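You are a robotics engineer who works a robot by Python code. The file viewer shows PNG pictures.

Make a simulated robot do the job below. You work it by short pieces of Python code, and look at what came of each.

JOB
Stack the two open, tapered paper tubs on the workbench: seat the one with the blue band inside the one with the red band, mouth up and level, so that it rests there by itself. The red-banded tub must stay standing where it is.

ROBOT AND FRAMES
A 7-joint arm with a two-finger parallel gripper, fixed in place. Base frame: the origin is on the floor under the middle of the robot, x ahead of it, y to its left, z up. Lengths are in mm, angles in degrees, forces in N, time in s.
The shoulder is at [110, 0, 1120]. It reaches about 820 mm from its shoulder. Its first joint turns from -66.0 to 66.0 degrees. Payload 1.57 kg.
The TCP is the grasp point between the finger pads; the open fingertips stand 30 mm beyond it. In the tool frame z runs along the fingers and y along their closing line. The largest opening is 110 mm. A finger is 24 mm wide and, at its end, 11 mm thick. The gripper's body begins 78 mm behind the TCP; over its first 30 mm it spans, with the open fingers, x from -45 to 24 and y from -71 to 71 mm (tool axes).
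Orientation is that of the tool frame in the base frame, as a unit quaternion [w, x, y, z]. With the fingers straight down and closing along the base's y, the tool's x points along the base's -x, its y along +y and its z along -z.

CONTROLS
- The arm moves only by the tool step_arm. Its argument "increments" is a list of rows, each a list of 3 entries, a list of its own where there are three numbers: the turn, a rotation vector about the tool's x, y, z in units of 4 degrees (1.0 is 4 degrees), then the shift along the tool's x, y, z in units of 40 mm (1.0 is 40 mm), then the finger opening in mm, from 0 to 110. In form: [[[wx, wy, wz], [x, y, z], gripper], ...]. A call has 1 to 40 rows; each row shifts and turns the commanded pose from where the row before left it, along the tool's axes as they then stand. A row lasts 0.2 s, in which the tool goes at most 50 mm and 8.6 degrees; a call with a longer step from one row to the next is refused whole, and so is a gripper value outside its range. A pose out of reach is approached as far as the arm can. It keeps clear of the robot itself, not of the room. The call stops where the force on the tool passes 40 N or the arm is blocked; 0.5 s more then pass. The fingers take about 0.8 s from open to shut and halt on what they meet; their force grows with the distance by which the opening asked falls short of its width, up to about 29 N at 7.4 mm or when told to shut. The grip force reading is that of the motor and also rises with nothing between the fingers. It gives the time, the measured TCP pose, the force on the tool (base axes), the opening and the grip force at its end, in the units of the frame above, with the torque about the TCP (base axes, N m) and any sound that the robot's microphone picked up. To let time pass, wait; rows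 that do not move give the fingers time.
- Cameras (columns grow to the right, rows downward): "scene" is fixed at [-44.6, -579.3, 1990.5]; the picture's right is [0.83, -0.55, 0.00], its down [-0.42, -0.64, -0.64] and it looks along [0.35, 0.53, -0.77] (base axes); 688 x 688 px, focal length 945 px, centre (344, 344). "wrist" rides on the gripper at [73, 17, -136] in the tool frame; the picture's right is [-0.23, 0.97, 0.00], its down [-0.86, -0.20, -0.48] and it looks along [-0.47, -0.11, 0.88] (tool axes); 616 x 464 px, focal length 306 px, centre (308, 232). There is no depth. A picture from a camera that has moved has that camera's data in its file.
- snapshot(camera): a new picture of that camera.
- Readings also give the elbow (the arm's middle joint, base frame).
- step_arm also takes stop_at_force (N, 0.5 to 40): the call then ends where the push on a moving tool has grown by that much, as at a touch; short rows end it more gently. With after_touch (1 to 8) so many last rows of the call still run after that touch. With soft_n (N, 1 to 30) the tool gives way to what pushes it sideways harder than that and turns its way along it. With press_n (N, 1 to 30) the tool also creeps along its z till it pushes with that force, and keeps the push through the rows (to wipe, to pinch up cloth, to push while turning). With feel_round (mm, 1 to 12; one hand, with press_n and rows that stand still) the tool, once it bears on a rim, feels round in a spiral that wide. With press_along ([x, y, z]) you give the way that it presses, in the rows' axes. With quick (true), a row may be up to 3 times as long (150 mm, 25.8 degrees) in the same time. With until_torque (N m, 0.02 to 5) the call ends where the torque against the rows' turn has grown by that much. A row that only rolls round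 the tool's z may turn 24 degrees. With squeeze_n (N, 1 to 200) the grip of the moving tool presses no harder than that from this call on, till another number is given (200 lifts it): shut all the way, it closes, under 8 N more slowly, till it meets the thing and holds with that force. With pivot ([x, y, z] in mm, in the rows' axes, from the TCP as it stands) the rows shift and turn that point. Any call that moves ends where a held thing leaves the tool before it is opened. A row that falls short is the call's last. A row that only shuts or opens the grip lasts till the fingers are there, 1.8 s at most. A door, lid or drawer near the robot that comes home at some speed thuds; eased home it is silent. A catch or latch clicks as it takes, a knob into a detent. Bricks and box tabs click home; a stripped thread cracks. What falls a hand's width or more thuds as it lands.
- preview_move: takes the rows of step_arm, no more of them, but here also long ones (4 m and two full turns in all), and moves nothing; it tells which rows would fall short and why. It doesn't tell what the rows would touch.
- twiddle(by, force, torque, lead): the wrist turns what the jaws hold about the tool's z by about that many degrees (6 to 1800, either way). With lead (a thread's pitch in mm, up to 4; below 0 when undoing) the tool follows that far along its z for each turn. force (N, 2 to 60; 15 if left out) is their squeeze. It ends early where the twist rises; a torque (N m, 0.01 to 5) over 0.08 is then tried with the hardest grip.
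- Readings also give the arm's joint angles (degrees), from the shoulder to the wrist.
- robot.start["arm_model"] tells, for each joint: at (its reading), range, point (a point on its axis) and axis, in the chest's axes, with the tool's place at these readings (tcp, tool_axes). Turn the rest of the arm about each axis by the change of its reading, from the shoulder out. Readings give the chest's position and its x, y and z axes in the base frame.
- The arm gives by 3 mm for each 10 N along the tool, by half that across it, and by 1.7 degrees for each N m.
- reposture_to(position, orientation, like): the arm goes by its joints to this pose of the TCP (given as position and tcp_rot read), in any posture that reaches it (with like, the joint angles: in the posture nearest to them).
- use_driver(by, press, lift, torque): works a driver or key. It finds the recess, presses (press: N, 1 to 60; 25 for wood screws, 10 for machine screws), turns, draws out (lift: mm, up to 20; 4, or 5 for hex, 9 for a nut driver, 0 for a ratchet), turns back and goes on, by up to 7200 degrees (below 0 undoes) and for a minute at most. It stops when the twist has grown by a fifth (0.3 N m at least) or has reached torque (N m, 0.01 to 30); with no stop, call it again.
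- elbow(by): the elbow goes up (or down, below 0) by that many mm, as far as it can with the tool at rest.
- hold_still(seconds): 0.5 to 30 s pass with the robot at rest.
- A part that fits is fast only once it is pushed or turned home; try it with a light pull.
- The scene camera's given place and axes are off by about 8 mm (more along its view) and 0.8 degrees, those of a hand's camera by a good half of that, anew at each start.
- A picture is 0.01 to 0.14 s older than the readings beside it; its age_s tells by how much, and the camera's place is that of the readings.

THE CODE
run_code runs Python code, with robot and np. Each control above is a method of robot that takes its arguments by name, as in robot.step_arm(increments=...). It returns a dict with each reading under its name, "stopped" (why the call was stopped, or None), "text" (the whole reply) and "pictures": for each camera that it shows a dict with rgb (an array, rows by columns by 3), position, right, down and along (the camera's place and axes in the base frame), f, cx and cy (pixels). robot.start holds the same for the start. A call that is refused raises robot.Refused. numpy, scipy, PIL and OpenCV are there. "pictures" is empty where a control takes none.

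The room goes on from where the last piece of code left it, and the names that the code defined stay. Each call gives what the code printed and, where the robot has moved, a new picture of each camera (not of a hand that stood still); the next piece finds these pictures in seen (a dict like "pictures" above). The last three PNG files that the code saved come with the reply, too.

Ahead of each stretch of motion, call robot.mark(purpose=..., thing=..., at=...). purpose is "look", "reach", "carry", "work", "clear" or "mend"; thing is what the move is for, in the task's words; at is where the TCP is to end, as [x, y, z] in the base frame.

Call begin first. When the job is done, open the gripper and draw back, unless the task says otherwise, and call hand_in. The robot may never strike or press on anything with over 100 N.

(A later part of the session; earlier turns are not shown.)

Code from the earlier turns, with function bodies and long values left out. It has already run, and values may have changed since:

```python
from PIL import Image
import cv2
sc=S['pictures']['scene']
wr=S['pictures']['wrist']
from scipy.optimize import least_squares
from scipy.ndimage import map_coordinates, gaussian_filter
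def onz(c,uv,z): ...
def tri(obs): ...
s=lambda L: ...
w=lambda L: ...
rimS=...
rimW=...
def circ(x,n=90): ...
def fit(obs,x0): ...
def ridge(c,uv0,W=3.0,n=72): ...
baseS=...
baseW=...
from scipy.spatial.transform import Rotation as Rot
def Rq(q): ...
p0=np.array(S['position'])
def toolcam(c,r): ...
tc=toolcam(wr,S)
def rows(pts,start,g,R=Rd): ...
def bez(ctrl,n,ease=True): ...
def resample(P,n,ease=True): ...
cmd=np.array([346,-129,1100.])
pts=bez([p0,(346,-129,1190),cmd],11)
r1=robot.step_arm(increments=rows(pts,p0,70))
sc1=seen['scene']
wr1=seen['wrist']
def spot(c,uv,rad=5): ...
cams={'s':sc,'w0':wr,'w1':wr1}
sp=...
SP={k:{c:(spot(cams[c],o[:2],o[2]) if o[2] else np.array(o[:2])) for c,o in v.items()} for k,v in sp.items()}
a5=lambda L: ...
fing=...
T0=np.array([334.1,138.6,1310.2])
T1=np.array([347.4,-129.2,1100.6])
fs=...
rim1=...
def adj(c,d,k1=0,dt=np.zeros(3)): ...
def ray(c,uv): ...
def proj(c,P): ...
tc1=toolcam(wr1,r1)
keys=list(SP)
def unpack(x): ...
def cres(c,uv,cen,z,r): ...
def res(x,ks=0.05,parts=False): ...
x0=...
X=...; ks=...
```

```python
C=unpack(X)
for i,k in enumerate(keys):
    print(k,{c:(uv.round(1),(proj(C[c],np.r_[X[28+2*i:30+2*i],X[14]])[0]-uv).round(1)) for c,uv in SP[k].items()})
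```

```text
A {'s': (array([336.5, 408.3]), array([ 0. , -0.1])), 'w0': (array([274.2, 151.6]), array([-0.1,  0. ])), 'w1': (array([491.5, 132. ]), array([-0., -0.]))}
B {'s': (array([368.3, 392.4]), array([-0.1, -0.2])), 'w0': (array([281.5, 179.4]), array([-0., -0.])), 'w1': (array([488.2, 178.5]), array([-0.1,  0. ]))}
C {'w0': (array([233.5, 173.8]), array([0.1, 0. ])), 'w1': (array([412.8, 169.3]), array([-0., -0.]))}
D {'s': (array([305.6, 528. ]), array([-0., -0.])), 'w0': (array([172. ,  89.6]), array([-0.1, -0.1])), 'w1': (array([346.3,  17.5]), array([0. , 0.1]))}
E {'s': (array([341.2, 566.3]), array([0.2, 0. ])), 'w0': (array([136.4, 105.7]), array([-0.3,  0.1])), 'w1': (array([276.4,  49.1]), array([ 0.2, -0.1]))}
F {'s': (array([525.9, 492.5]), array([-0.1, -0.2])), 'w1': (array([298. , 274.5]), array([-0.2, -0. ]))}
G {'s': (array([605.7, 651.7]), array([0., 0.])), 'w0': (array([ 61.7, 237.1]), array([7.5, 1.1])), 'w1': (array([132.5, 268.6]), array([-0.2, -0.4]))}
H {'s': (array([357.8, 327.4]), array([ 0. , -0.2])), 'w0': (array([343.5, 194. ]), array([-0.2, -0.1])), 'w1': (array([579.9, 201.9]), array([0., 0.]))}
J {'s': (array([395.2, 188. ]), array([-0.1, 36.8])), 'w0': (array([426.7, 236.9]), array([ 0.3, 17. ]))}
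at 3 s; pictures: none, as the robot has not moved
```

```python
del SP['J'];SP['G']['w0']=spot(wr,(69.2,238.2),4);keys=list(SP)
r=least_squares(res,X[:-2],args=(1e-4,),loss='soft_l1',x_scale='jac');X=r.x
sd=np.sqrt(np.diag(np.linalg.inv(r.jac.T@r.jac)))
print(r.cost,X[:14].round(3),'\n',X[14:28].round(1),'\n',sd[14:22].round(1),{k:np.sqrt((v**2).mean()).round(2) for k,v in res(X,1e-4,True).items()})
C=unpack(X)
def cfit(P):
    r=least_squares(lambda x:np.linalg.norm(P[:,:2]-x[:2],axis=1)-x[2],[*P.mean(0)[:2],55]);return r.x.round(1),r.fun.std().round(2)
inner=a5([(550,97),(432,112),(338,158),(260,225),(200,315),(168,430),(176,530),(905,380),(868,282),(800,194),(712,134),(636,107),(560,823),(660,808),(755,762),(842,681),(403,796)])
outer=a5([(550,67),(428,84),(322,136),(240,205),(178,305),(145,430),(155,538),(932,372),(892,268),(820,176),(728,110),(560,842),(662,828),(765,780),(858,695)])
print(cfit(onz(C['w1'],inner,X[15])),cfit(onz(C['w1'],outer,X[15]-.5)))
floor=a5([(316,320),(335,425),(400,510),(480,557),(565,571),(660,550),(740,492),(790,410),(805,320),(785,225),(335,225),(380,150)])
for z in(897,900,903,906,910): print(z,cfit(onz(C['w1'],floor,z)))
for uv in a5([(912,423),(975,406),(1010,418),(1060,483),(1095,506),(1150,502),(1178,542),(1230,580),(1270,620),(295,560),(240,566),(200,595),(160,680),(120,713),(80,730),(55,785),(0,855)]):
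    d=ray(C['t'],uv)[0];t=(11.5-C['t']['position'][0])/d[0];print((C['t']['position']+t*d).round(1))
```

```text
26.59735005299921 [ 0.998 -0.256 11.47  -0.507  0.662 -0.725 -2.649  6.593  3.528  0.038 -0.137 -0.303 -0.    -0.   ] 
 [ 896.8 1010.4   59.4  355.4 -140.7  511.2   15.4   53.2    0.1    0.     0.2   -0.1    0.5    0.2] 
 [1.4 1.2 0.2 0.7 0.7 0.9 0.8 0.4] {'prior': np.float64(0.74), 'spots': np.float64(0.27), 'fw': np.float64(0.77), 'fs': np.float64(0.87), 'rim': np.float64(0.32), 'base': np.float64(0.4)}
(array([ 355.3, -140.9,   57.5]), np.float64(0.34)) (array([ 355.6, -140.7,   61.3]), np.float64(0.31))
897 (array([ 357.2, -141.2,   53.8]), np.float64(0.22))
900 (array([ 356.6, -141. ,   53.3]), np.float64(0.22))
903 (array([ 355.9, -140.8,   52.9]), np.float64(0.21))
906 (array([ 355.2, -140.6,   52.4]), np.float64(0.21))
910 (array([ 354.3, -140.3,   51.7]), np.float64(0.21))
[11.5 36.3 30.9]
[11.5 43.5 32. ]
[11.5 45.8 25.5]
[11.5 45.4  3.8]
[11.5 46.6 -3.5]
[11.5 50.9 -5.2]
[ 11.5  50.2 -14.9]
[ 11.5  51.2 -24. ]
[ 11.5  51.3 -31.9]
[ 11.5 -35.2  30.4]
[ 11.5 -42.4  32.6]
[ 11.5 -45.6  25.4]
[ 11.5 -44.4   2.4]
[ 11.5 -46.8  -3.8]
[ 11.5 -50.3  -5.9]
[ 11.5 -49.1 -17.1]
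[ 11.5 -50.2 -28.5]
at 3 s; pictures: none, as the robot has not moved
```

```python
G=np.array([355.4,-140.7,1015.])
pts=bez([T1,(355.4,-140.7,1080),(355.4,-140.7,1060),G],6)
robot.mark(purpose='reach',thing='tub with the blue band',at=G.tolist())
r2=robot.step_arm(increments=rows(pts,T1,70))
print(r2['text'])
def wcam(c): return adj(c,X[6:12])
def overlay(c,circs,box,name,k=4):
    im=np.array(Image.fromarray(c['rgb']).crop(box).resize(((box[2]-box[0])*k,(box[3]-box[1])*k),Image.BICUBIC))
    for x,col in circs:
        for u in (proj(c,circ(x,72))-box[:2])*k: cv2.circle(im,(int(u[0]),int(u[1])),2,col,-1)
    Image.fromarray(im).save(name)
w2=wcam(robot.snapshot(camera='wrist')['pictures']['wrist'])
overlay(w2,[((355.4,-140.7,1010.4,59.4),(0,0,255))],(150,70,470,330),'a.png')
```

```text
clock: 4.4
position: [354.6, -142.8, 1016.5]
tcp_rot: [0.0, 0.0, 1.0, -0.001]
ft_force: [0.8, 0.9, 0.4]
ft_torque: [0.04, 0.02, 0.02]
gripper_width: 70.0
finger_force: 0.0
joint angles: [-5.2, 20.3, -33.0, 125.7, 17.7, 38.5, -40.2]
elbow: [249.8, -3.4, 1426.9]
joints allow a turn about the tool's z of: [270.0, -180.0]
chest position: [110.8, 0.9, 1119.6]
chest axes: [[1.0, 0.0, 0.0], [0.0, 1.0, 0.0], [0.0, 0.0, 1.0]]
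at 4 s; pictures: scene, wrist, a.png
```

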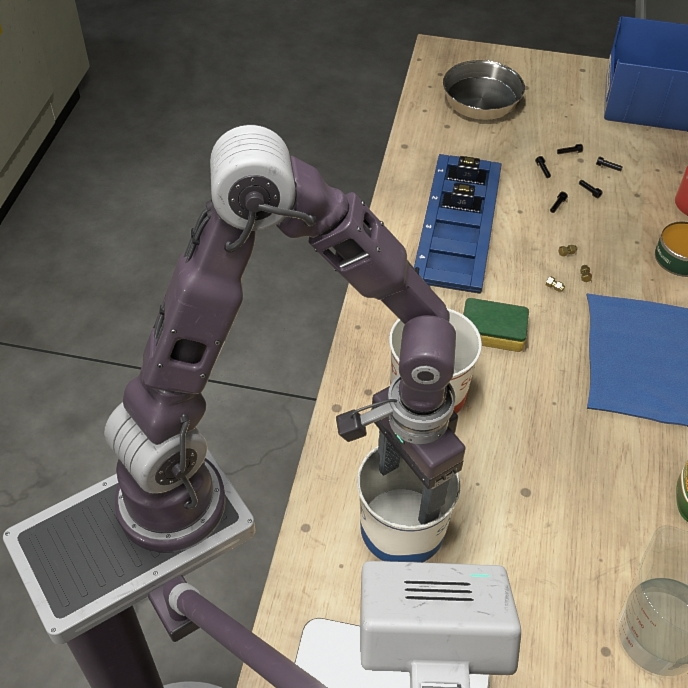

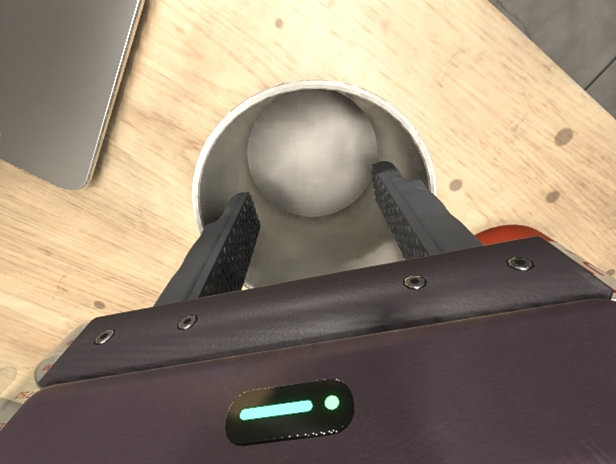

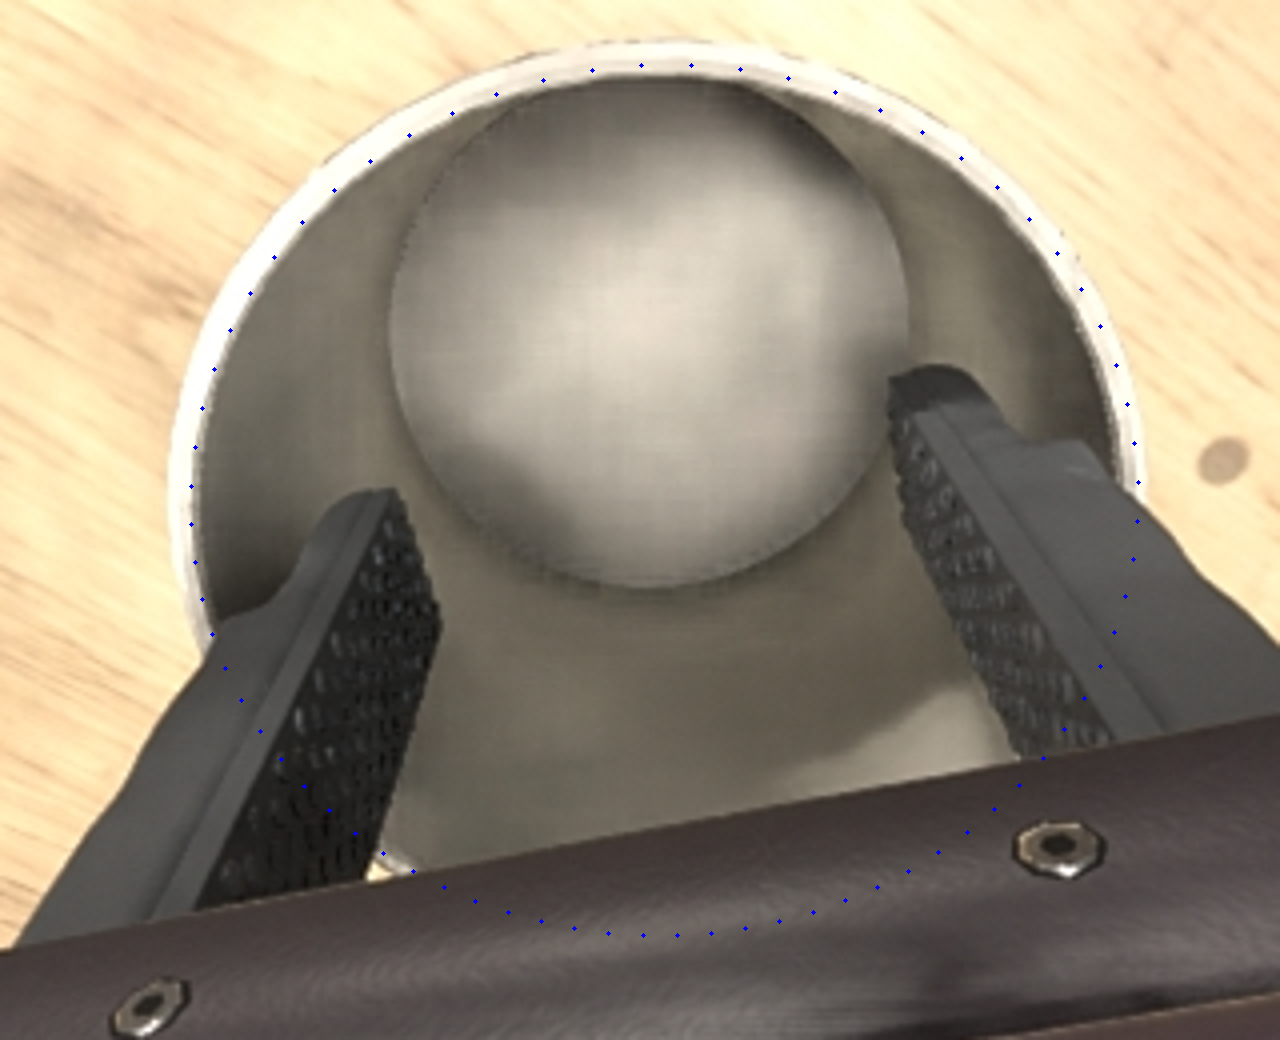

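```python
print(w2['position'], seen['wrist']['position']+[72.8,-17,-136])
r3=robot.step_arm(increments=[[[0,0,0],[0,0,0],91.5]])
print(r3['text'])
overlay(wcam(r3['pictures']['wrist']),[((355.4,-140.7,1010.4,59.4),(0,0,255))],(150,70,470,330),'a.png')
```

```text
[ 289.18714929 -128.86729824 1151.7685055 ] [ 355.3 -141.6 1015.7]
clock: 9.5
position: [354.4, -142.7, 1016.5]
tcp_rot: [0.0, 0.0, 1.0, -0.001]
ft_force: [-0.6, -0.1, -0.6]
mean force: [-0.07, -0.06, -0.1]
ft_torque: [0.0, 0.0, 0.02]
gripper_width: 85.3
finger_force: 0.1
joint angles: [-5.2, 20.3, -33.0, 125.7, 17.7, 38.4, -40.2]
elbow: [249.8, -3.4, 1426.9]
joints allow a turn about the tool's z of: [270.0, -180.0]
chest position: [110.8, 0.9, 1119.6]
chest axes: [[1.0, 0.0, 0.0], [0.0, 1.0, 0.0], [0.0, 0.0, 1.0]]
Traceback (most recent call last):
  File "code11", line 5, in <module>
    overlay(wcam(r3['pictures']['wrist']),[((355.4,-140.7,1010.4,59.4),(0,0,255))],(150,70,470,330),'a.png')
                 ~~~~~~~~~~~~~~^^^^^^^^^
KeyError: 'wrist'
at 10 s; pictures: scene, wrist
```

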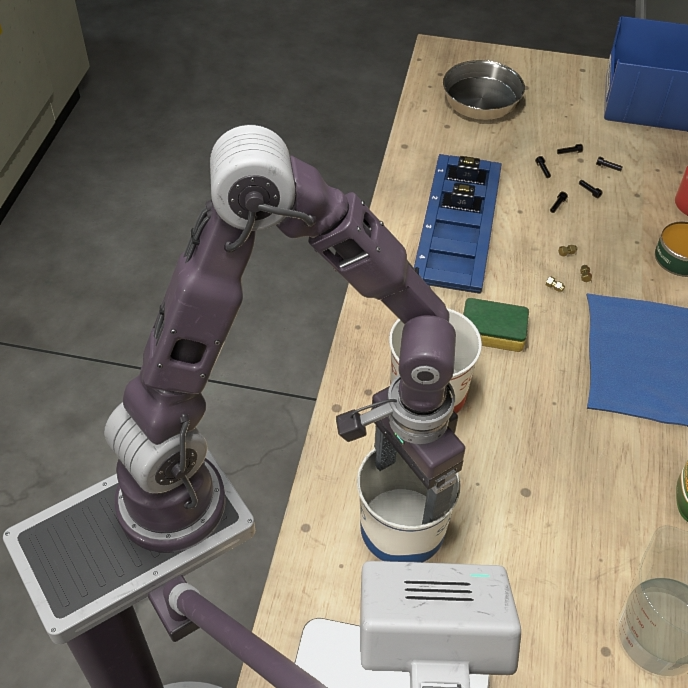

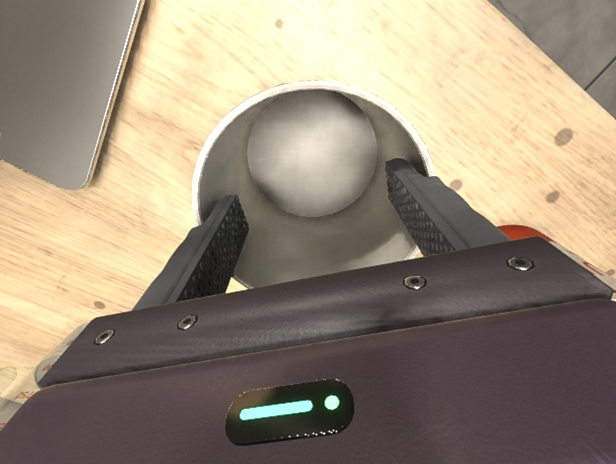

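```python
w3=seen['wrist'];sc3=seen['scene']
T3=np.array([355.2,-141.6,1015.7])
H=np.array([511.2,15.4,1147.])
pts=bez([T3,(355.2,-141.6,1130),(365,-132,1180),(470,-26,1175),H],14)
print(np.c_[pts.round(),np.linalg.norm(pts[:,:2]-H[:2],axis=1).round(),(pts[:,2]-1015.7-115).round()])
robot.mark(purpose='carry',thing='tub with the blue band',at=[511.2,15.4,1045])
r4=robot.step_arm(increments=rows(pts,T3,91.5))
print(r4['text'])
```

```text
[[ 355. -142. 1025.  221. -106.]
 [ 355. -141. 1041.  221.  -90.]
 [ 356. -140. 1062.  220.  -69.]
 [ 359. -138. 1087.  216.  -43.]
 [ 366. -131. 1114.  206.  -16.]
 [ 379. -118. 1139.  187.    8.]
 [ 398.  -98. 1155.  160.   24.]
 [ 420.  -76. 1163.  129.   32.]
 [ 442.  -54. 1165.   98.   34.]
 [ 462.  -34. 1164.   70.   33.]
 [ 480.  -16. 1160.   44.   30.]
 [ 494.   -1. 1156.   24.   25.]
 [ 505.    9. 1151.    9.   20.]
 [ 511.   15. 1147.    0.   16.]]
clock: 12.8
position: [511.1, 16.4, 1146.4]
tcp_rot: [-0.001, 0.0, 1.0, -0.001]
ft_force: [-0.2, 0.4, -0.3]
ft_torque: [0.02, 0.01, -0.02]
gripper_width: 85.3
finger_force: 0.1
joint angles: [-25.1, 26.0, -25.6, 79.3, 11.2, 77.3, -0.8]
elbow: [268.9, 60.6, 1411.1]
joints allow a turn about the tool's z of: [210.0, -190.0]
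chest position: [110.8, 0.9, 1119.6]
chest axes: [[1.0, 0.0, 0.0], [0.0, 1.0, 0.0], [0.0, 0.0, 1.0]]
at 13 s; pictures: scene, wrist
```

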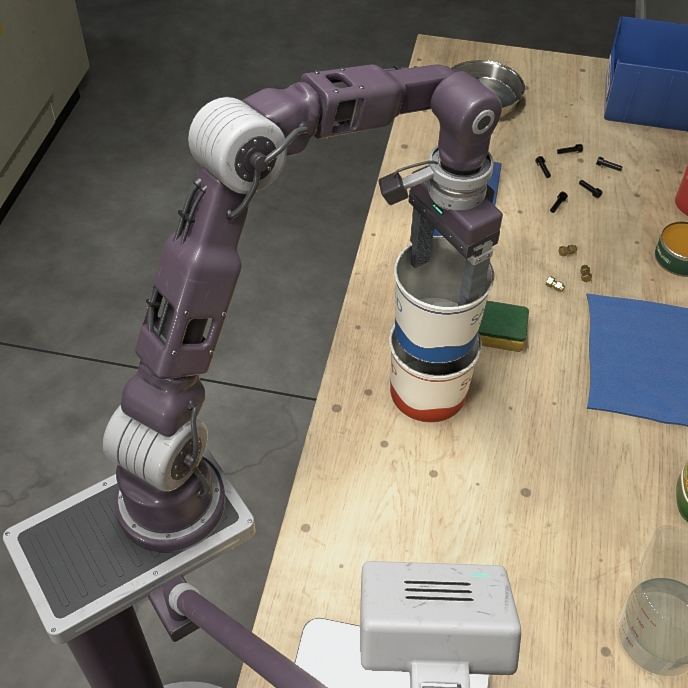

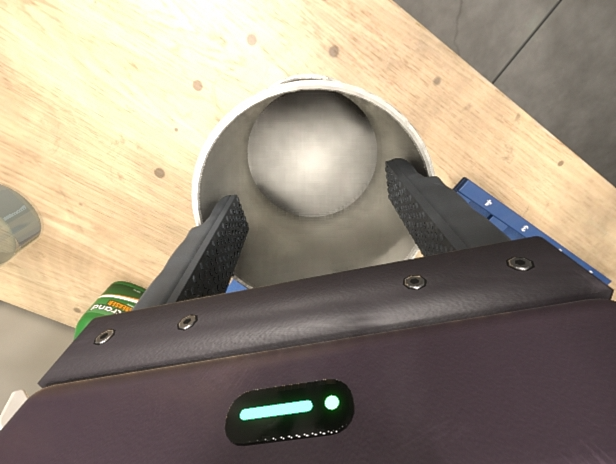

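```python
w4=wcam(seen['wrist']);s4=adj(seen['scene'],X[:6])
print(seen['wrist']['position']+[72.8,-17,-136])
for i,k in enumerate(keys):
    P=np.r_[X[28+2*i:30+2*i],X[14]];u=proj(w4,P)[0]
    if 10<u[0]<600 and 10<u[1]<300:
        v=spot(w4,u,7);print(k,u.round(1),v.round(1),(onz(w4,v,X[14])[0]-P).round(1))
cs=[((511.2,15.4,1010.4,59.4),(255,0,0)),((511.2,15.4,1010.4+131.3,59.4),(0,0,255)),((511.2,15.4,896.8+131.3,53.2),(0,255,0))]
overlay(s4,cs,(370,220,520,430),'a.png',6)
overlay(w4,cs,(170,50,450,300),'b.png',4)
```

```text
[ 510.7   16.7 1145.7]
B [336.5  52.3] [334.5  51.2] [-1.5 -2.   0. ]
C [254.2  40.4] [252.1  39.4] [-1.3 -1.9  0. ]
F [161.5 173.6] [159.6 173.2] [-1.1 -2.1  0. ]
H [439.8  82.2] [437.   81.2] [-1.7 -3.   0. ]
at 13 s; pictures: a.png, b.png
```

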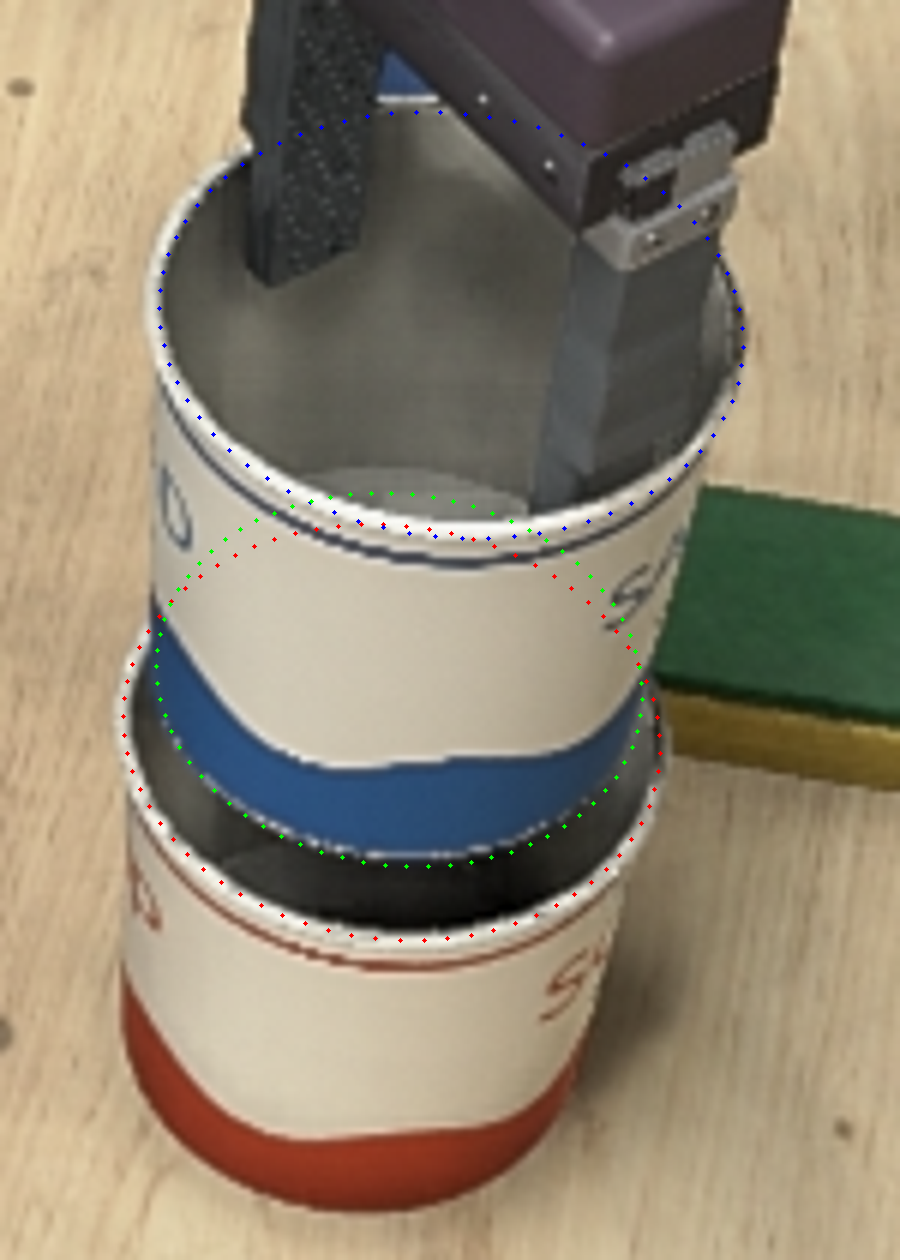

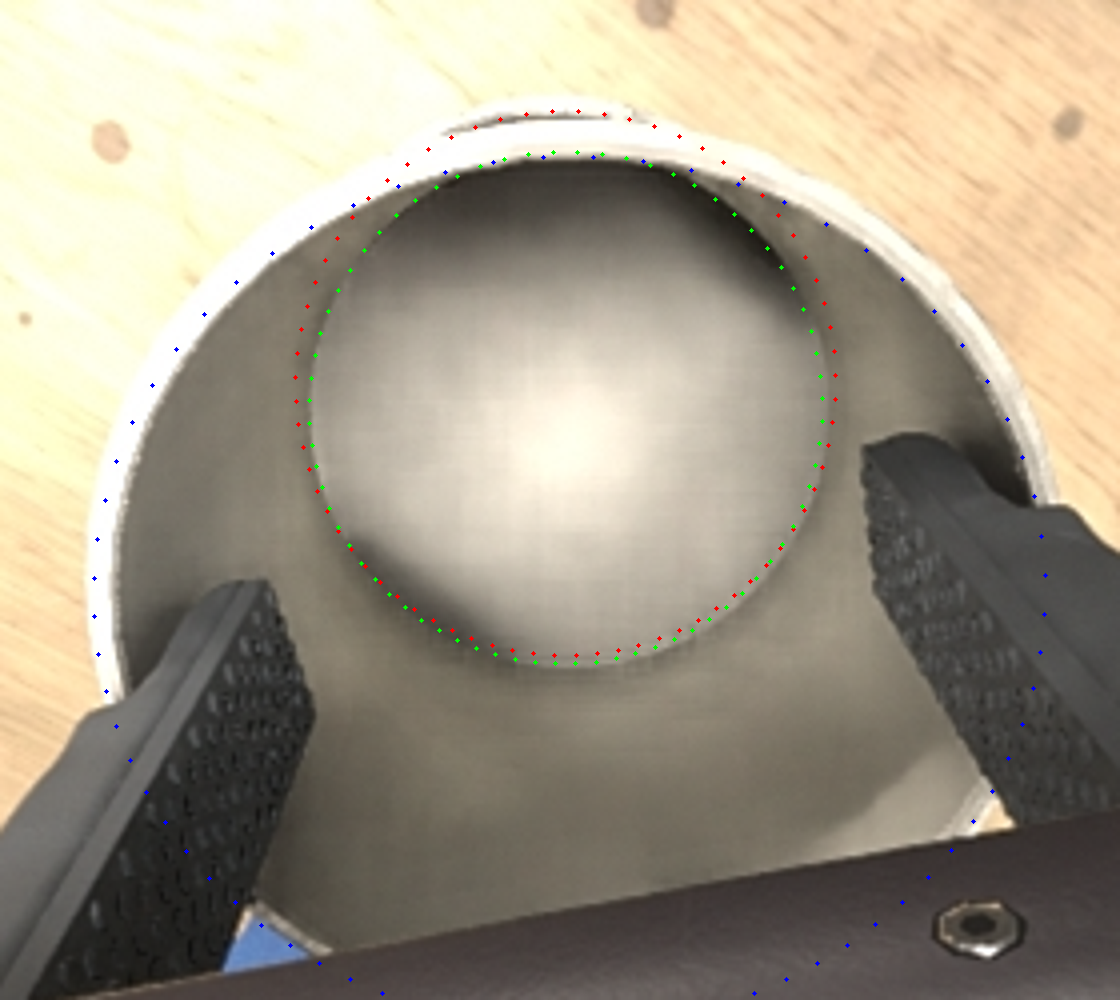

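```python
d=[(-0.5,-1.6,-4),(-0.4,-1.2,-4.5)]+[(0,0,-5)]*13+[(0,0,-3.5)]+[(0,0,-2)]*24
pts=np.cumsum(d,axis=0)
robot.mark(purpose='carry',thing='tub with the blue band',at=[510.3,13.0,1040])
r5=robot.step_arm(increments=rows(pts,(0,0,0),91.5),stop_at_force=3)
print(r5['text'])
```

```text
clock: 15.1
position: [509.3, 13.7, 1112.1]
tcp_rot: [0.0, 0.0, 1.0, -0.001]
ft_force: [-0.3, 0.4, 0.6]
ft_torque: [0.04, 0.03, 0.01]
gripper_width: 85.3
finger_force: 0.0
joint angles: [-26.1, 27.7, -27.4, 85.2, 13.1, 70.4, -3.1]
elbow: [275.6, 65.7, 1405.8]
joints allow a turn about the tool's z of: [210.0, -190.0]
chest position: [110.8, 0.9, 1119.6]
chest axes: [[1.0, 0.0, 0.0], [0.0, 1.0, 0.0], [0.0, 0.0, 1.0]]
stopped in row 9: the force on the tool changed by as much as was asked; the commanded pose now lies on the row's line, as far along as the tool got
at 15 s; pictures: scene, wrist
```

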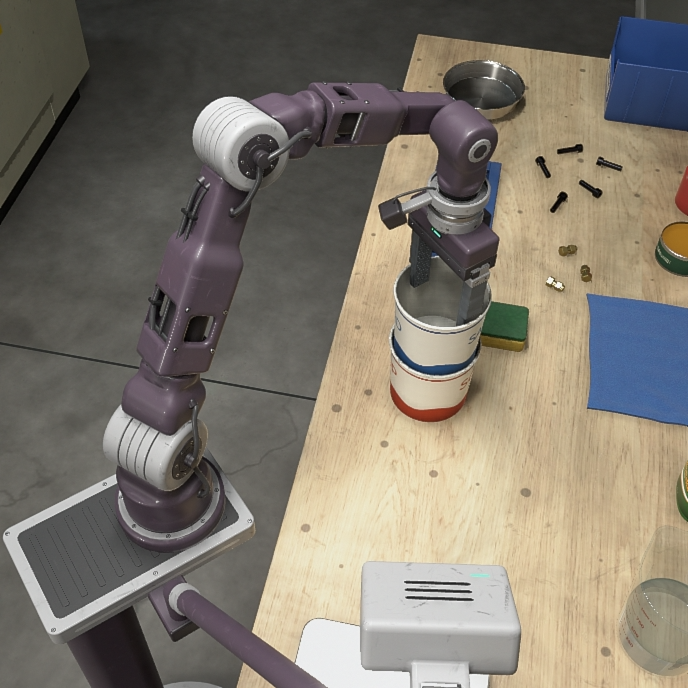

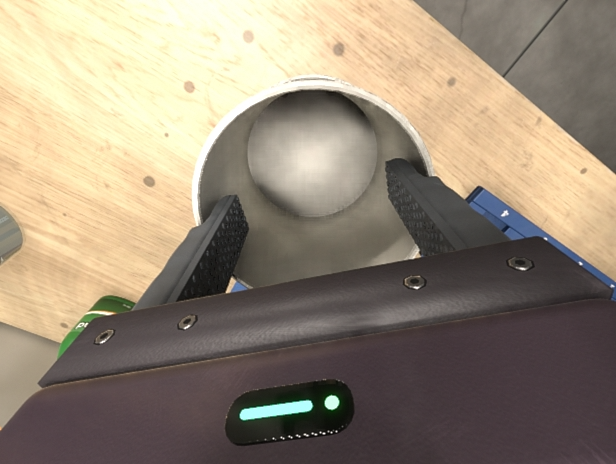

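```python
w5=wcam(seen['wrist']);s5=adj(seen['scene'],X[:6])
T5=seen['wrist']['position']+[72.8,-17,-136];print(T5)
dz=T5[2]-1015.7
cs=[((511.2,15.4,1010.4,59.4),(255,0,0)),((511.2,15.4,1010.4+dz,59.4),(0,0,255)),((511.2,15.4,896.8,53.2),(0,255,0))]
overlay(s5,cs,(370,240,520,430),'a.png',6)
overlay(w5,cs,(170,50,450,300),'b.png',4)
box=(380,320,500,430)
ims=[np.array(Image.fromarray(c['rgb']).crop(box).resize((600,550),Image.BICUBIC)) for c in (sc,s4,s5)]
Image.fromarray(np.hstack(ims)).save('c.png')
def shift(a,b,box):
    A=cv2.cvtColor(a['rgb'],cv2.COLOR_RGB2GRAY).astype(np.float32)[box[1]:box[3],box[0]:box[2]];B=cv2.cvtColor(b['rgb'],cv2.COLOR_RGB2GRAY).astype(np.float32)[box[1]:box[3],box[0]:box[2]]
    cc,M=cv2.findTransformECC(A,B,np.eye(2,3,dtype=np.float32),cv2.MOTION_TRANSLATION);return round(cc,3),M[:,2].round(2)
print(shift(s4,s5,(388,385,470,425)),shift(w4,w5,(205,95,270,150)),shift(w4,w5,(360,95,420,150)),shift(w4,w5,(255,170,380,230)))
```

```text
[ 512.3   14.2 1113.1]
(0.995, array([-0.18, -0.11], dtype=float32)) (0.998, array([ 0.06, -0.01], dtype=float32)) (0.985, array([-0.14, -0.31], dtype=float32)) (0.991, array([ 0.39, -0.03], dtype=float32))
at 15 s; pictures: a.png, b.png, c.png
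```

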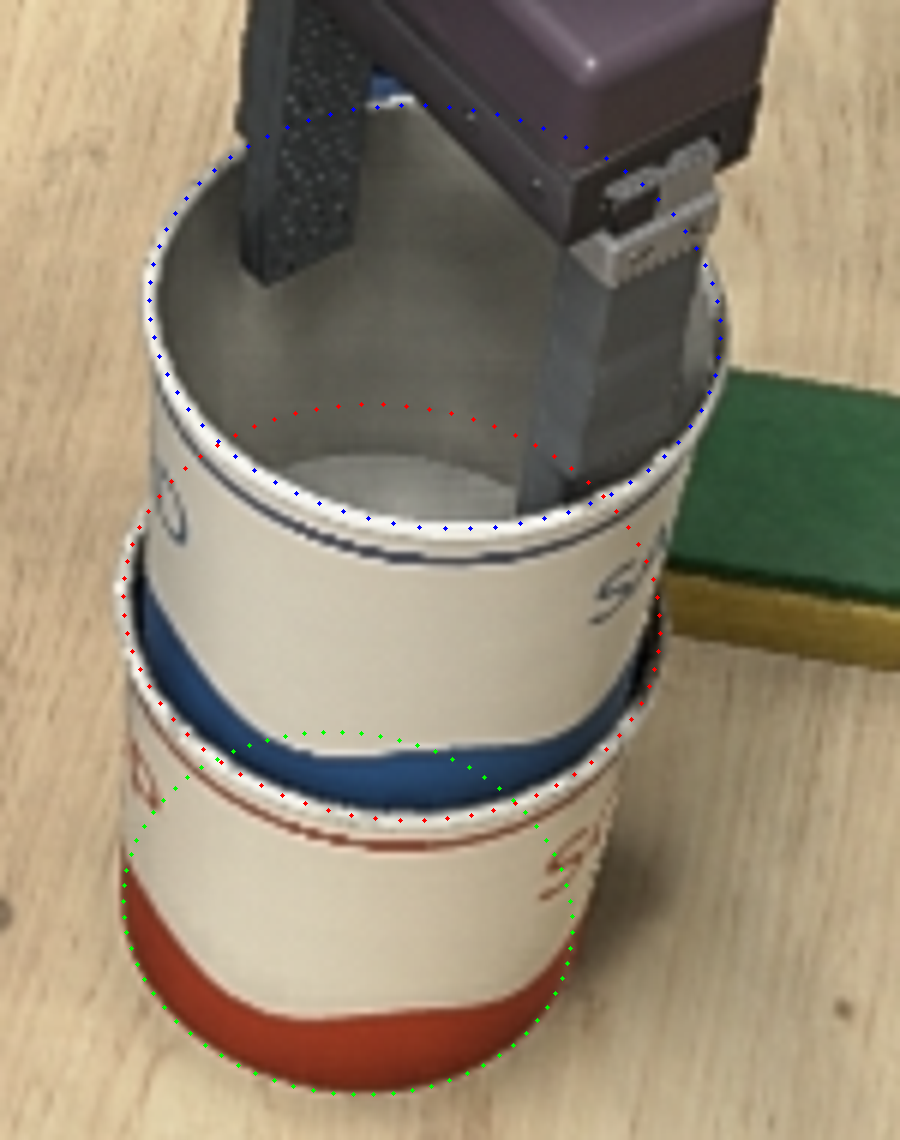

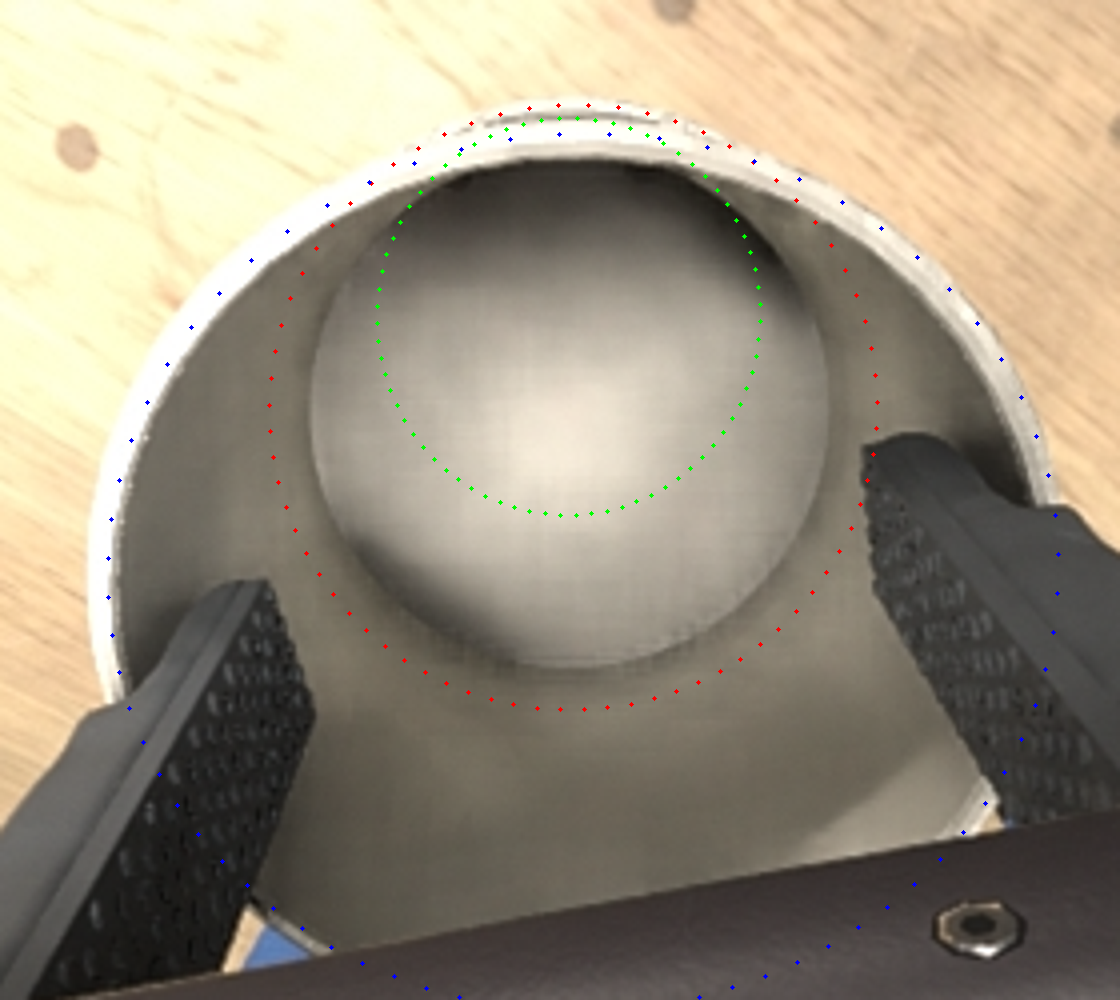

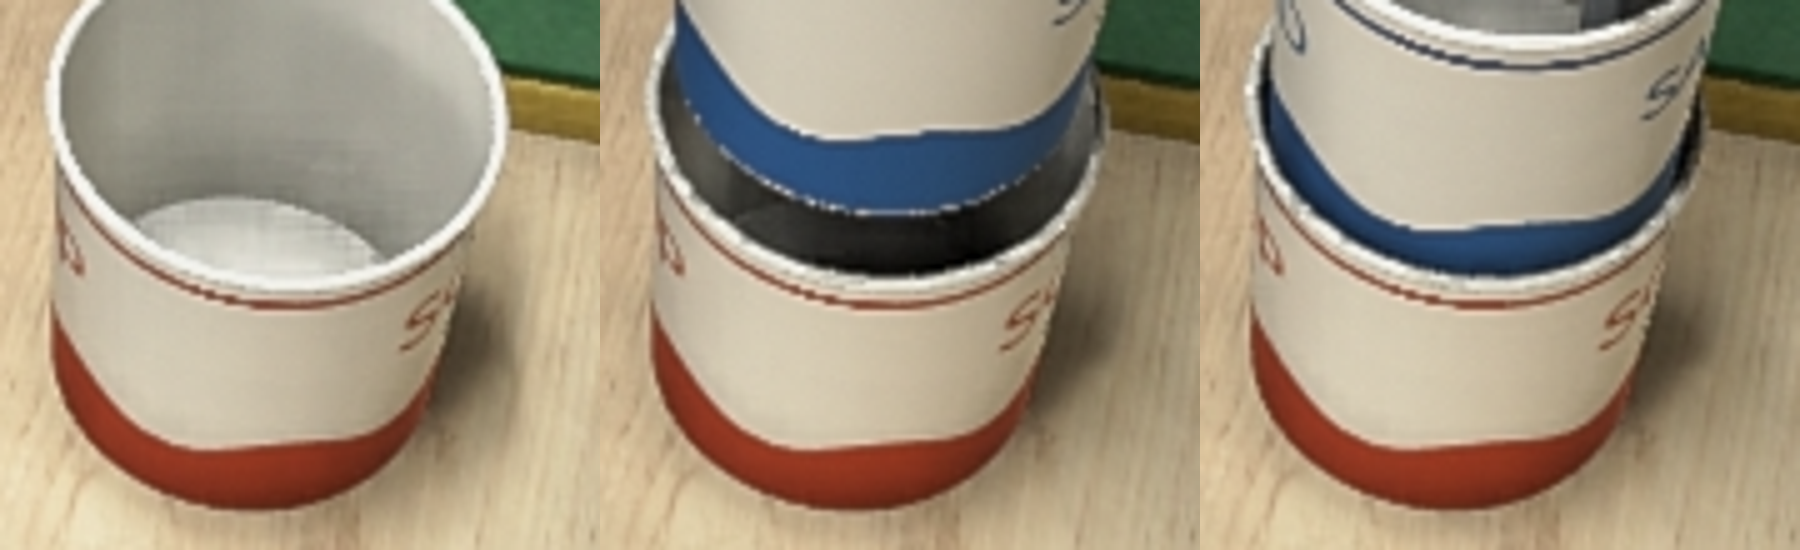

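```python
d=[(0,0,-2)]*6+[(0,0,-3)]*10+[(0,0,-2)]*24
pts=np.cumsum(d,axis=0)
r6=robot.step_arm(increments=rows(pts,(0,0,0),91.5),stop_at_force=6)
print(r6['text'])
```

```text
clock: 18.3
position: [508.7, 13.5, 1111.4]
tcp_rot: [0.0, 0.0, 1.0, -0.001]
ft_force: [-0.6, 0.3, 0.3]
ft_torque: [0.02, -0.01, 0.02]
gripper_width: 85.3
finger_force: 0.1
joint angles: [-26.0, 27.7, -27.3, 85.4, 13.1, 70.1, -3.1]
elbow: [275.6, 65.7, 1405.8]
joints allow a turn about the tool's z of: [210.0, -190.0]
chest position: [110.8, 0.9, 1119.6]
chest axes: [[1.0, 0.0, 0.0], [0.0, 1.0, 0.0], [0.0, 0.0, 1.0]]
stopped in row 3: the force on the tool changed by as much as was asked; the commanded pose now lies on the row's line, as far along as the tool got
at 18 s; pictures: scene, wrist
```

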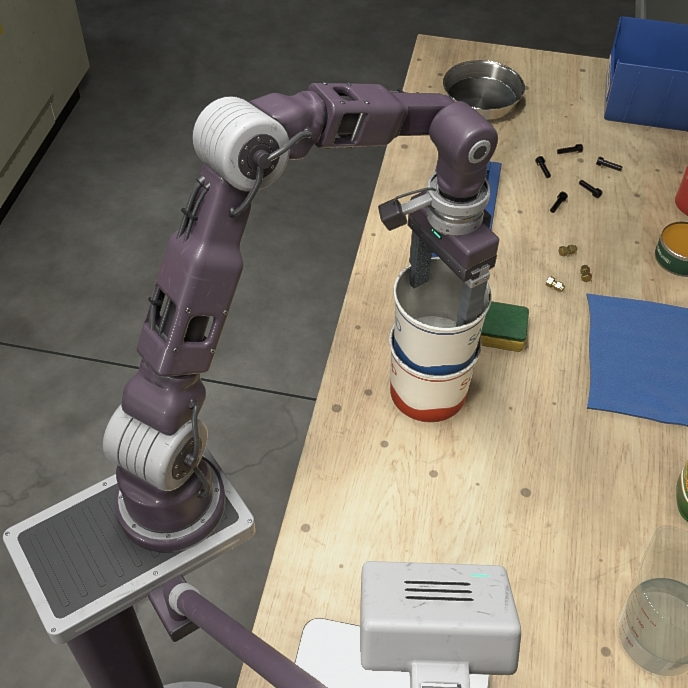

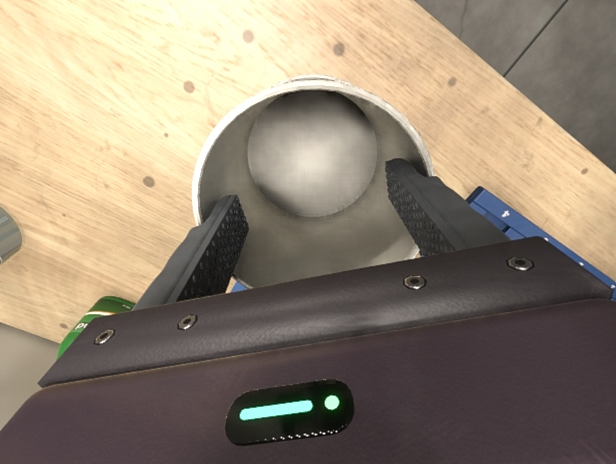

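```python
s6=adj(seen['scene'],X[:6]);w6=wcam(seen['wrist'])
robot.mark(purpose='work',thing='tub with the blue band',at=[510,14,1110])
r7=robot.step_arm(increments=[[[0,0,0],[0,0,0],91.5]]*6,press_n=8)
print(r7['text'])
```

```text
clock: 19.6
position: [508.7, 13.4, 1111.2]
tcp_rot: [0.0, 0.0, 1.0, -0.001]
ft_force: [1.2, 0.6, 8.1]
mean force: [0.04, 0.08, 7.06]
ft_torque: [0.03, 0.07, 0.01]
gripper_width: 85.4
finger_force: 0.2
joint angles: [-26.0, 27.7, -27.3, 85.4, 13.1, 70.0, -3.1]
elbow: [275.6, 65.7, 1405.8]
joints allow a turn about the tool's z of: [210.0, -190.0]
chest position: [110.7, 0.9, 1119.6]
chest axes: [[1.0, 0.0, 0.0001], [0.0, 1.0, 0.0], [-0.0001, 0.0, 1.0]]
at 20 s; pictures: scene, wrist
```

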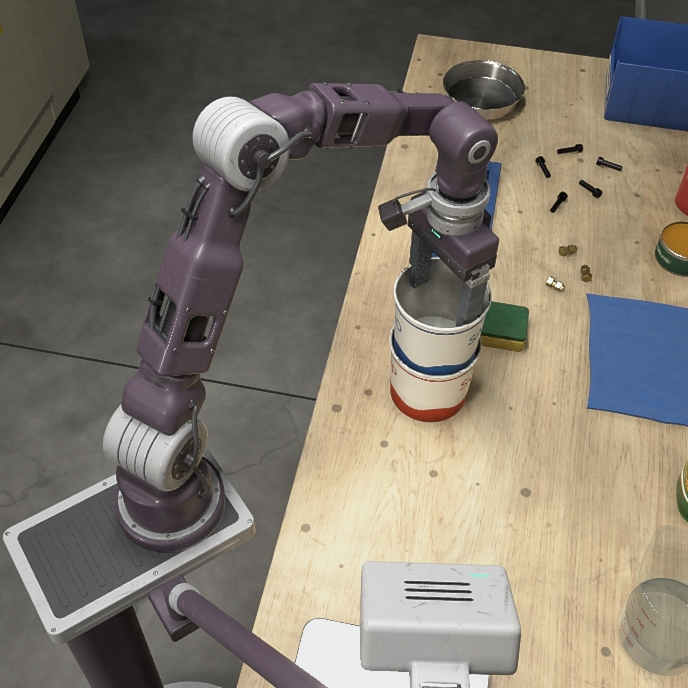

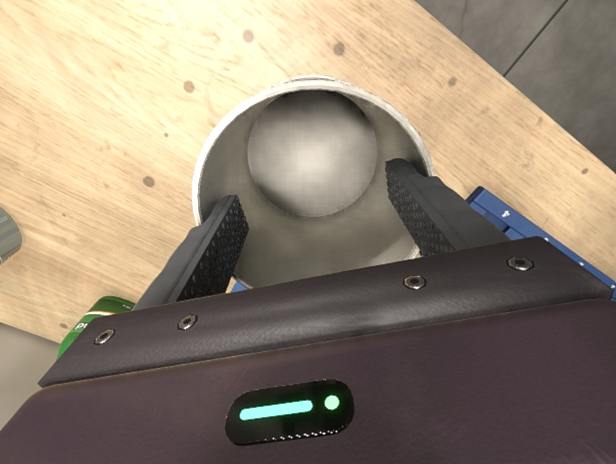

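```python
s7=adj(seen['scene'],X[:6]);w7=wcam(seen['wrist'])
print(shift(s4,s7,(388,385,470,425)),shift(w4,w7,(205,95,270,150)))
uv=ridge(s7,proj(s7,circ((511.2,15.4,1106.5,59.4),24)),W=2.5)
uv=uv[(uv[:,1]>300)|(uv[:,0]<408)]
r=least_squares(lambda x:cres(s7,uv,x[:2],1106.3,59.4),[511,15],loss='soft_l1');print(r.x,r.fun.std())
def unwrap(c,cen,z0):
    a=np.radians(np.arange(-220,-40,0.2));h=np.arange(116,-2,-0.25)
    A,Hh=np.meshgrid(a,h);rr=53.2+(58.8-53.2)*Hh/114
    P=np.c_[(cen[0]+rr*np.cos(A)).ravel(),(cen[1]+rr*np.sin(A)).ravel(),(z0+Hh).ravel()]
    u=proj(c,P)-.5
    return cv2.remap(c['rgb'],u[:,0].reshape(A.shape).astype(np.float32),u[:,1].reshape(A.shape).astype(np.float32),cv2.INTER_CUBIC)
Image.fromarray(np.vstack([unwrap(s4,(512,18.4),1028),unwrap(s4,(511.2,15.4),896.8)])).save('a.png')
overlay(s7,[((511.2,15.4,1010.4,59.4),(255,0,0)),((511.2,15.4,1106.3,59.4),(0,0,255))],(370,240,520,430),'b.png',6)
overlay(C['w0'],[((511.2,15.4,905,52.5),(255,0,0)),((355.4,-140.7,905,52.5),(0,0,255))],(80,120,310,290),'c.png',6)
```

```text
(0.999, array([-0.11,  0.06], dtype=float32)) (0.997, array([ 0.16, -0.05], dtype=float32))
[510.78345197  14.79610934] 0.5417755579510802
at 20 s; pictures: a.png, b.png, c.png
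```

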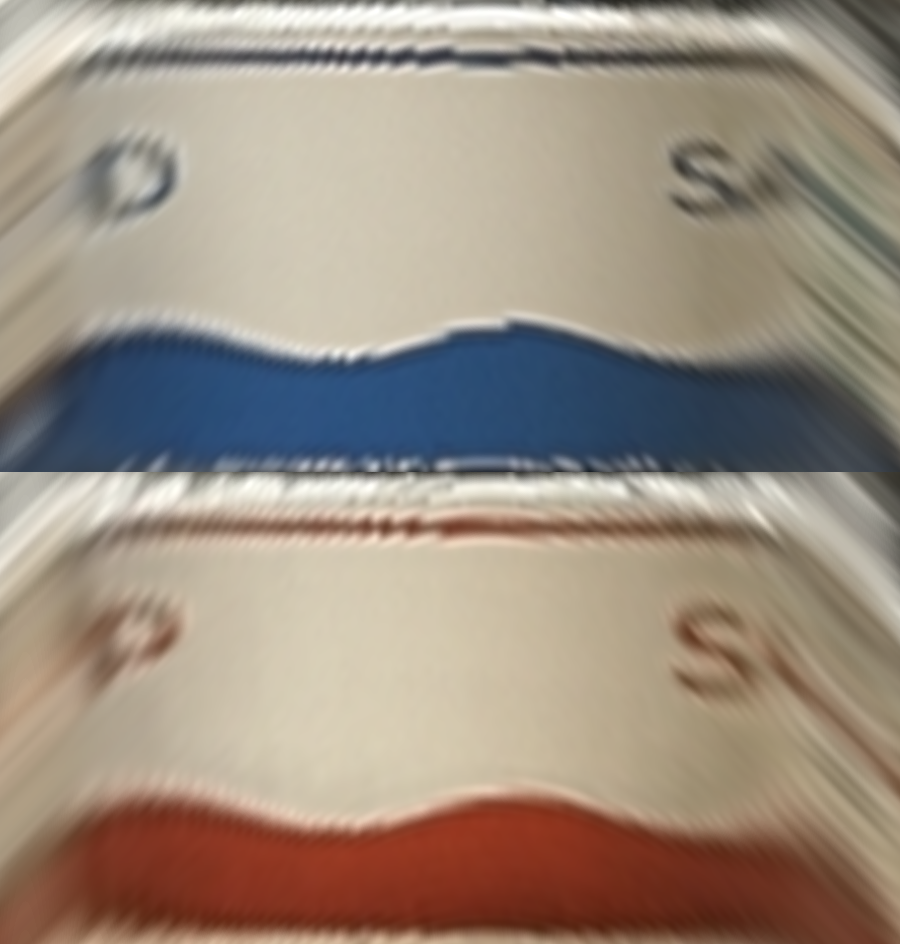

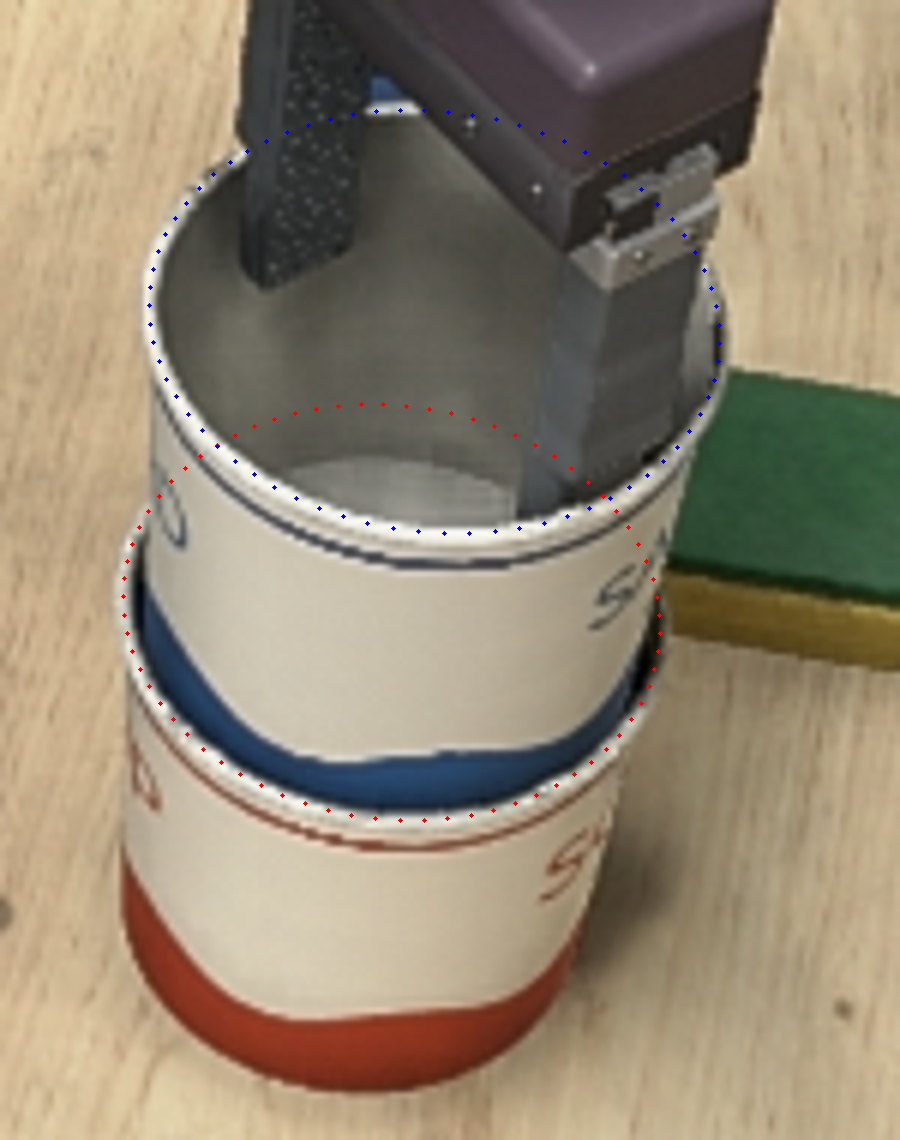

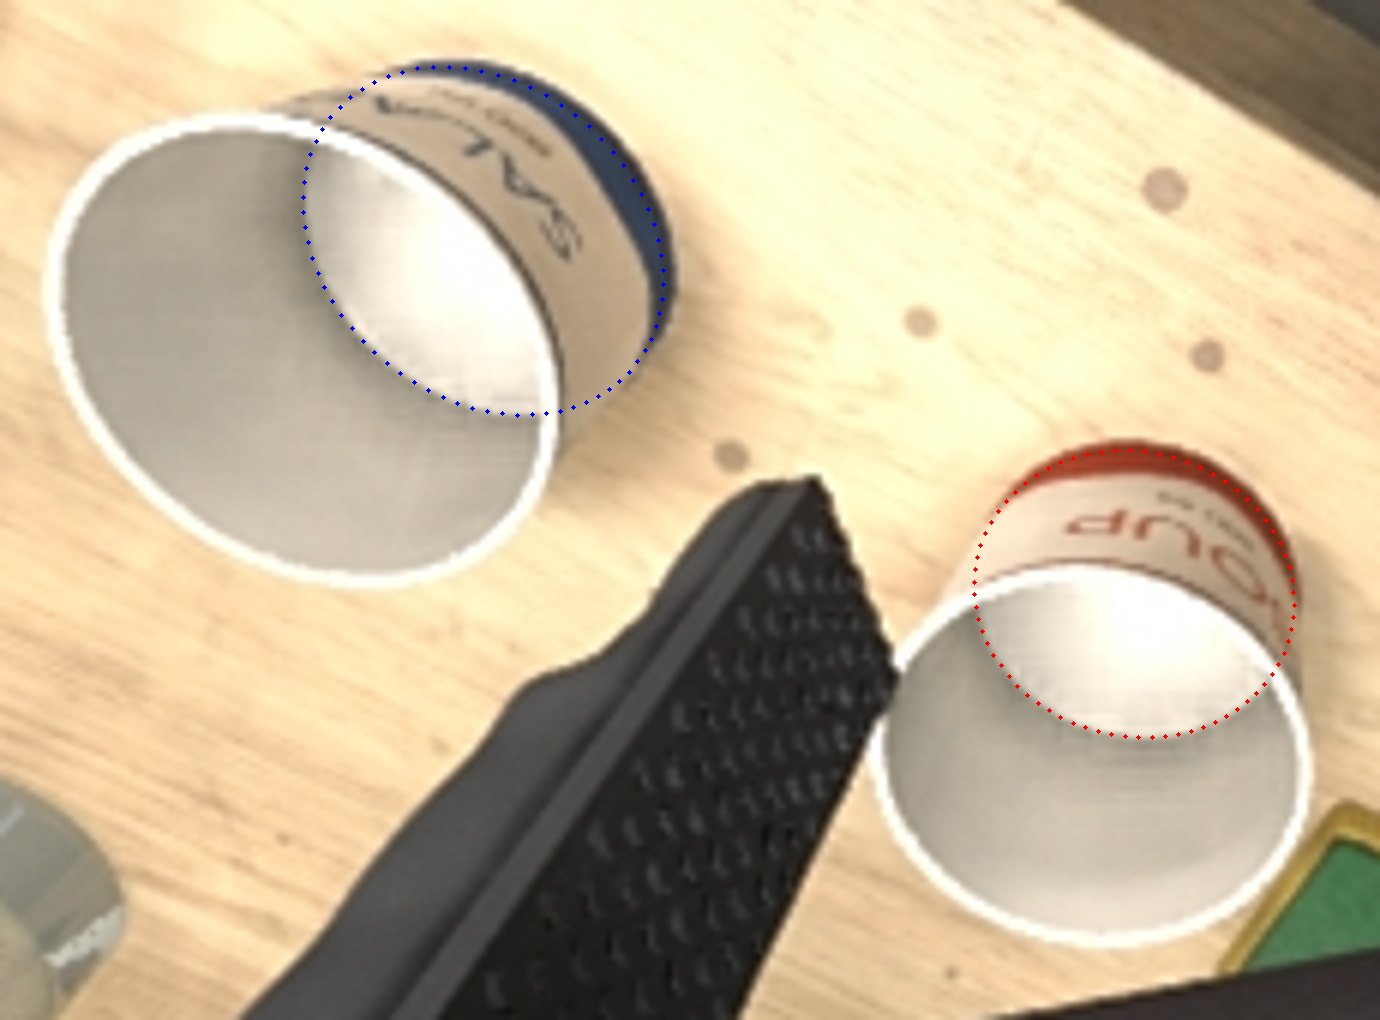

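```python
T7=np.array([510,13.8,1111.])
E=np.array([470,14,1240.])
pts=bez([T7,(510,13.8,1180),(510,13.8,1215),E],7)
robot.mark(purpose='clear',thing='tub with the blue band',at=E.tolist())
r8=robot.step_arm(increments=[[[0,0,0],[0,0,0],66]])
print(r8['text'])
if r8['gripper_width']<70:
    r9=robot.step_arm(increments=rows(pts,T7,[66,66,66,66,110,110,110]))
    print(r9['text'])
```

```text
clock: 21.0
position: [510.4, 13.2, 1107.5]
tcp_rot: [0.0, 0.0, 1.0, -0.001]
ft_force: [0.6, 1.2, -0.7]
mean force: [-0.4, 0.19, 2.45]
ft_torque: [0.0, -0.01, 0.02]
gripper_width: 65.9
finger_force: 0.1
joint angles: [-26.0, 27.9, -27.2, 86.0, 13.3, 69.3, -3.3]
elbow: [274.6, 67.6, 1405.5]
joints allow a turn about the tool's z of: [210.0, -190.0]
chest position: [110.8, 0.9, 1119.6]
chest axes: [[1.0, 0.0, 0.0], [0.0, 1.0, 0.0], [0.0, 0.0, 1.0]]
clock: 23.0
position: [470.5, 14.1, 1237.7]
tcp_rot: [0.002, 0.001, 1.0, 0.0]
ft_force: [-0.4, 0.2, 0.3]
ft_torque: [0.01, 0.02, -0.02]
gripper_width: 110.2
finger_force: 0.0
joint angles: [-27.3, 17.5, -26.6, 71.0, 7.7, 93.0, 2.4]
elbow: [227.1, 44.5, 1432.8]
joints allow a turn about the tool's z of: [200.0, -180.0]
chest position: [110.8, 0.9, 1119.6]
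chest axes: [[1.0, 0.0, 0.0], [0.0, 1.0, 0.0], [0.0, 0.0, 1.0]]
at 23 s; pictures: scene, wrist
```

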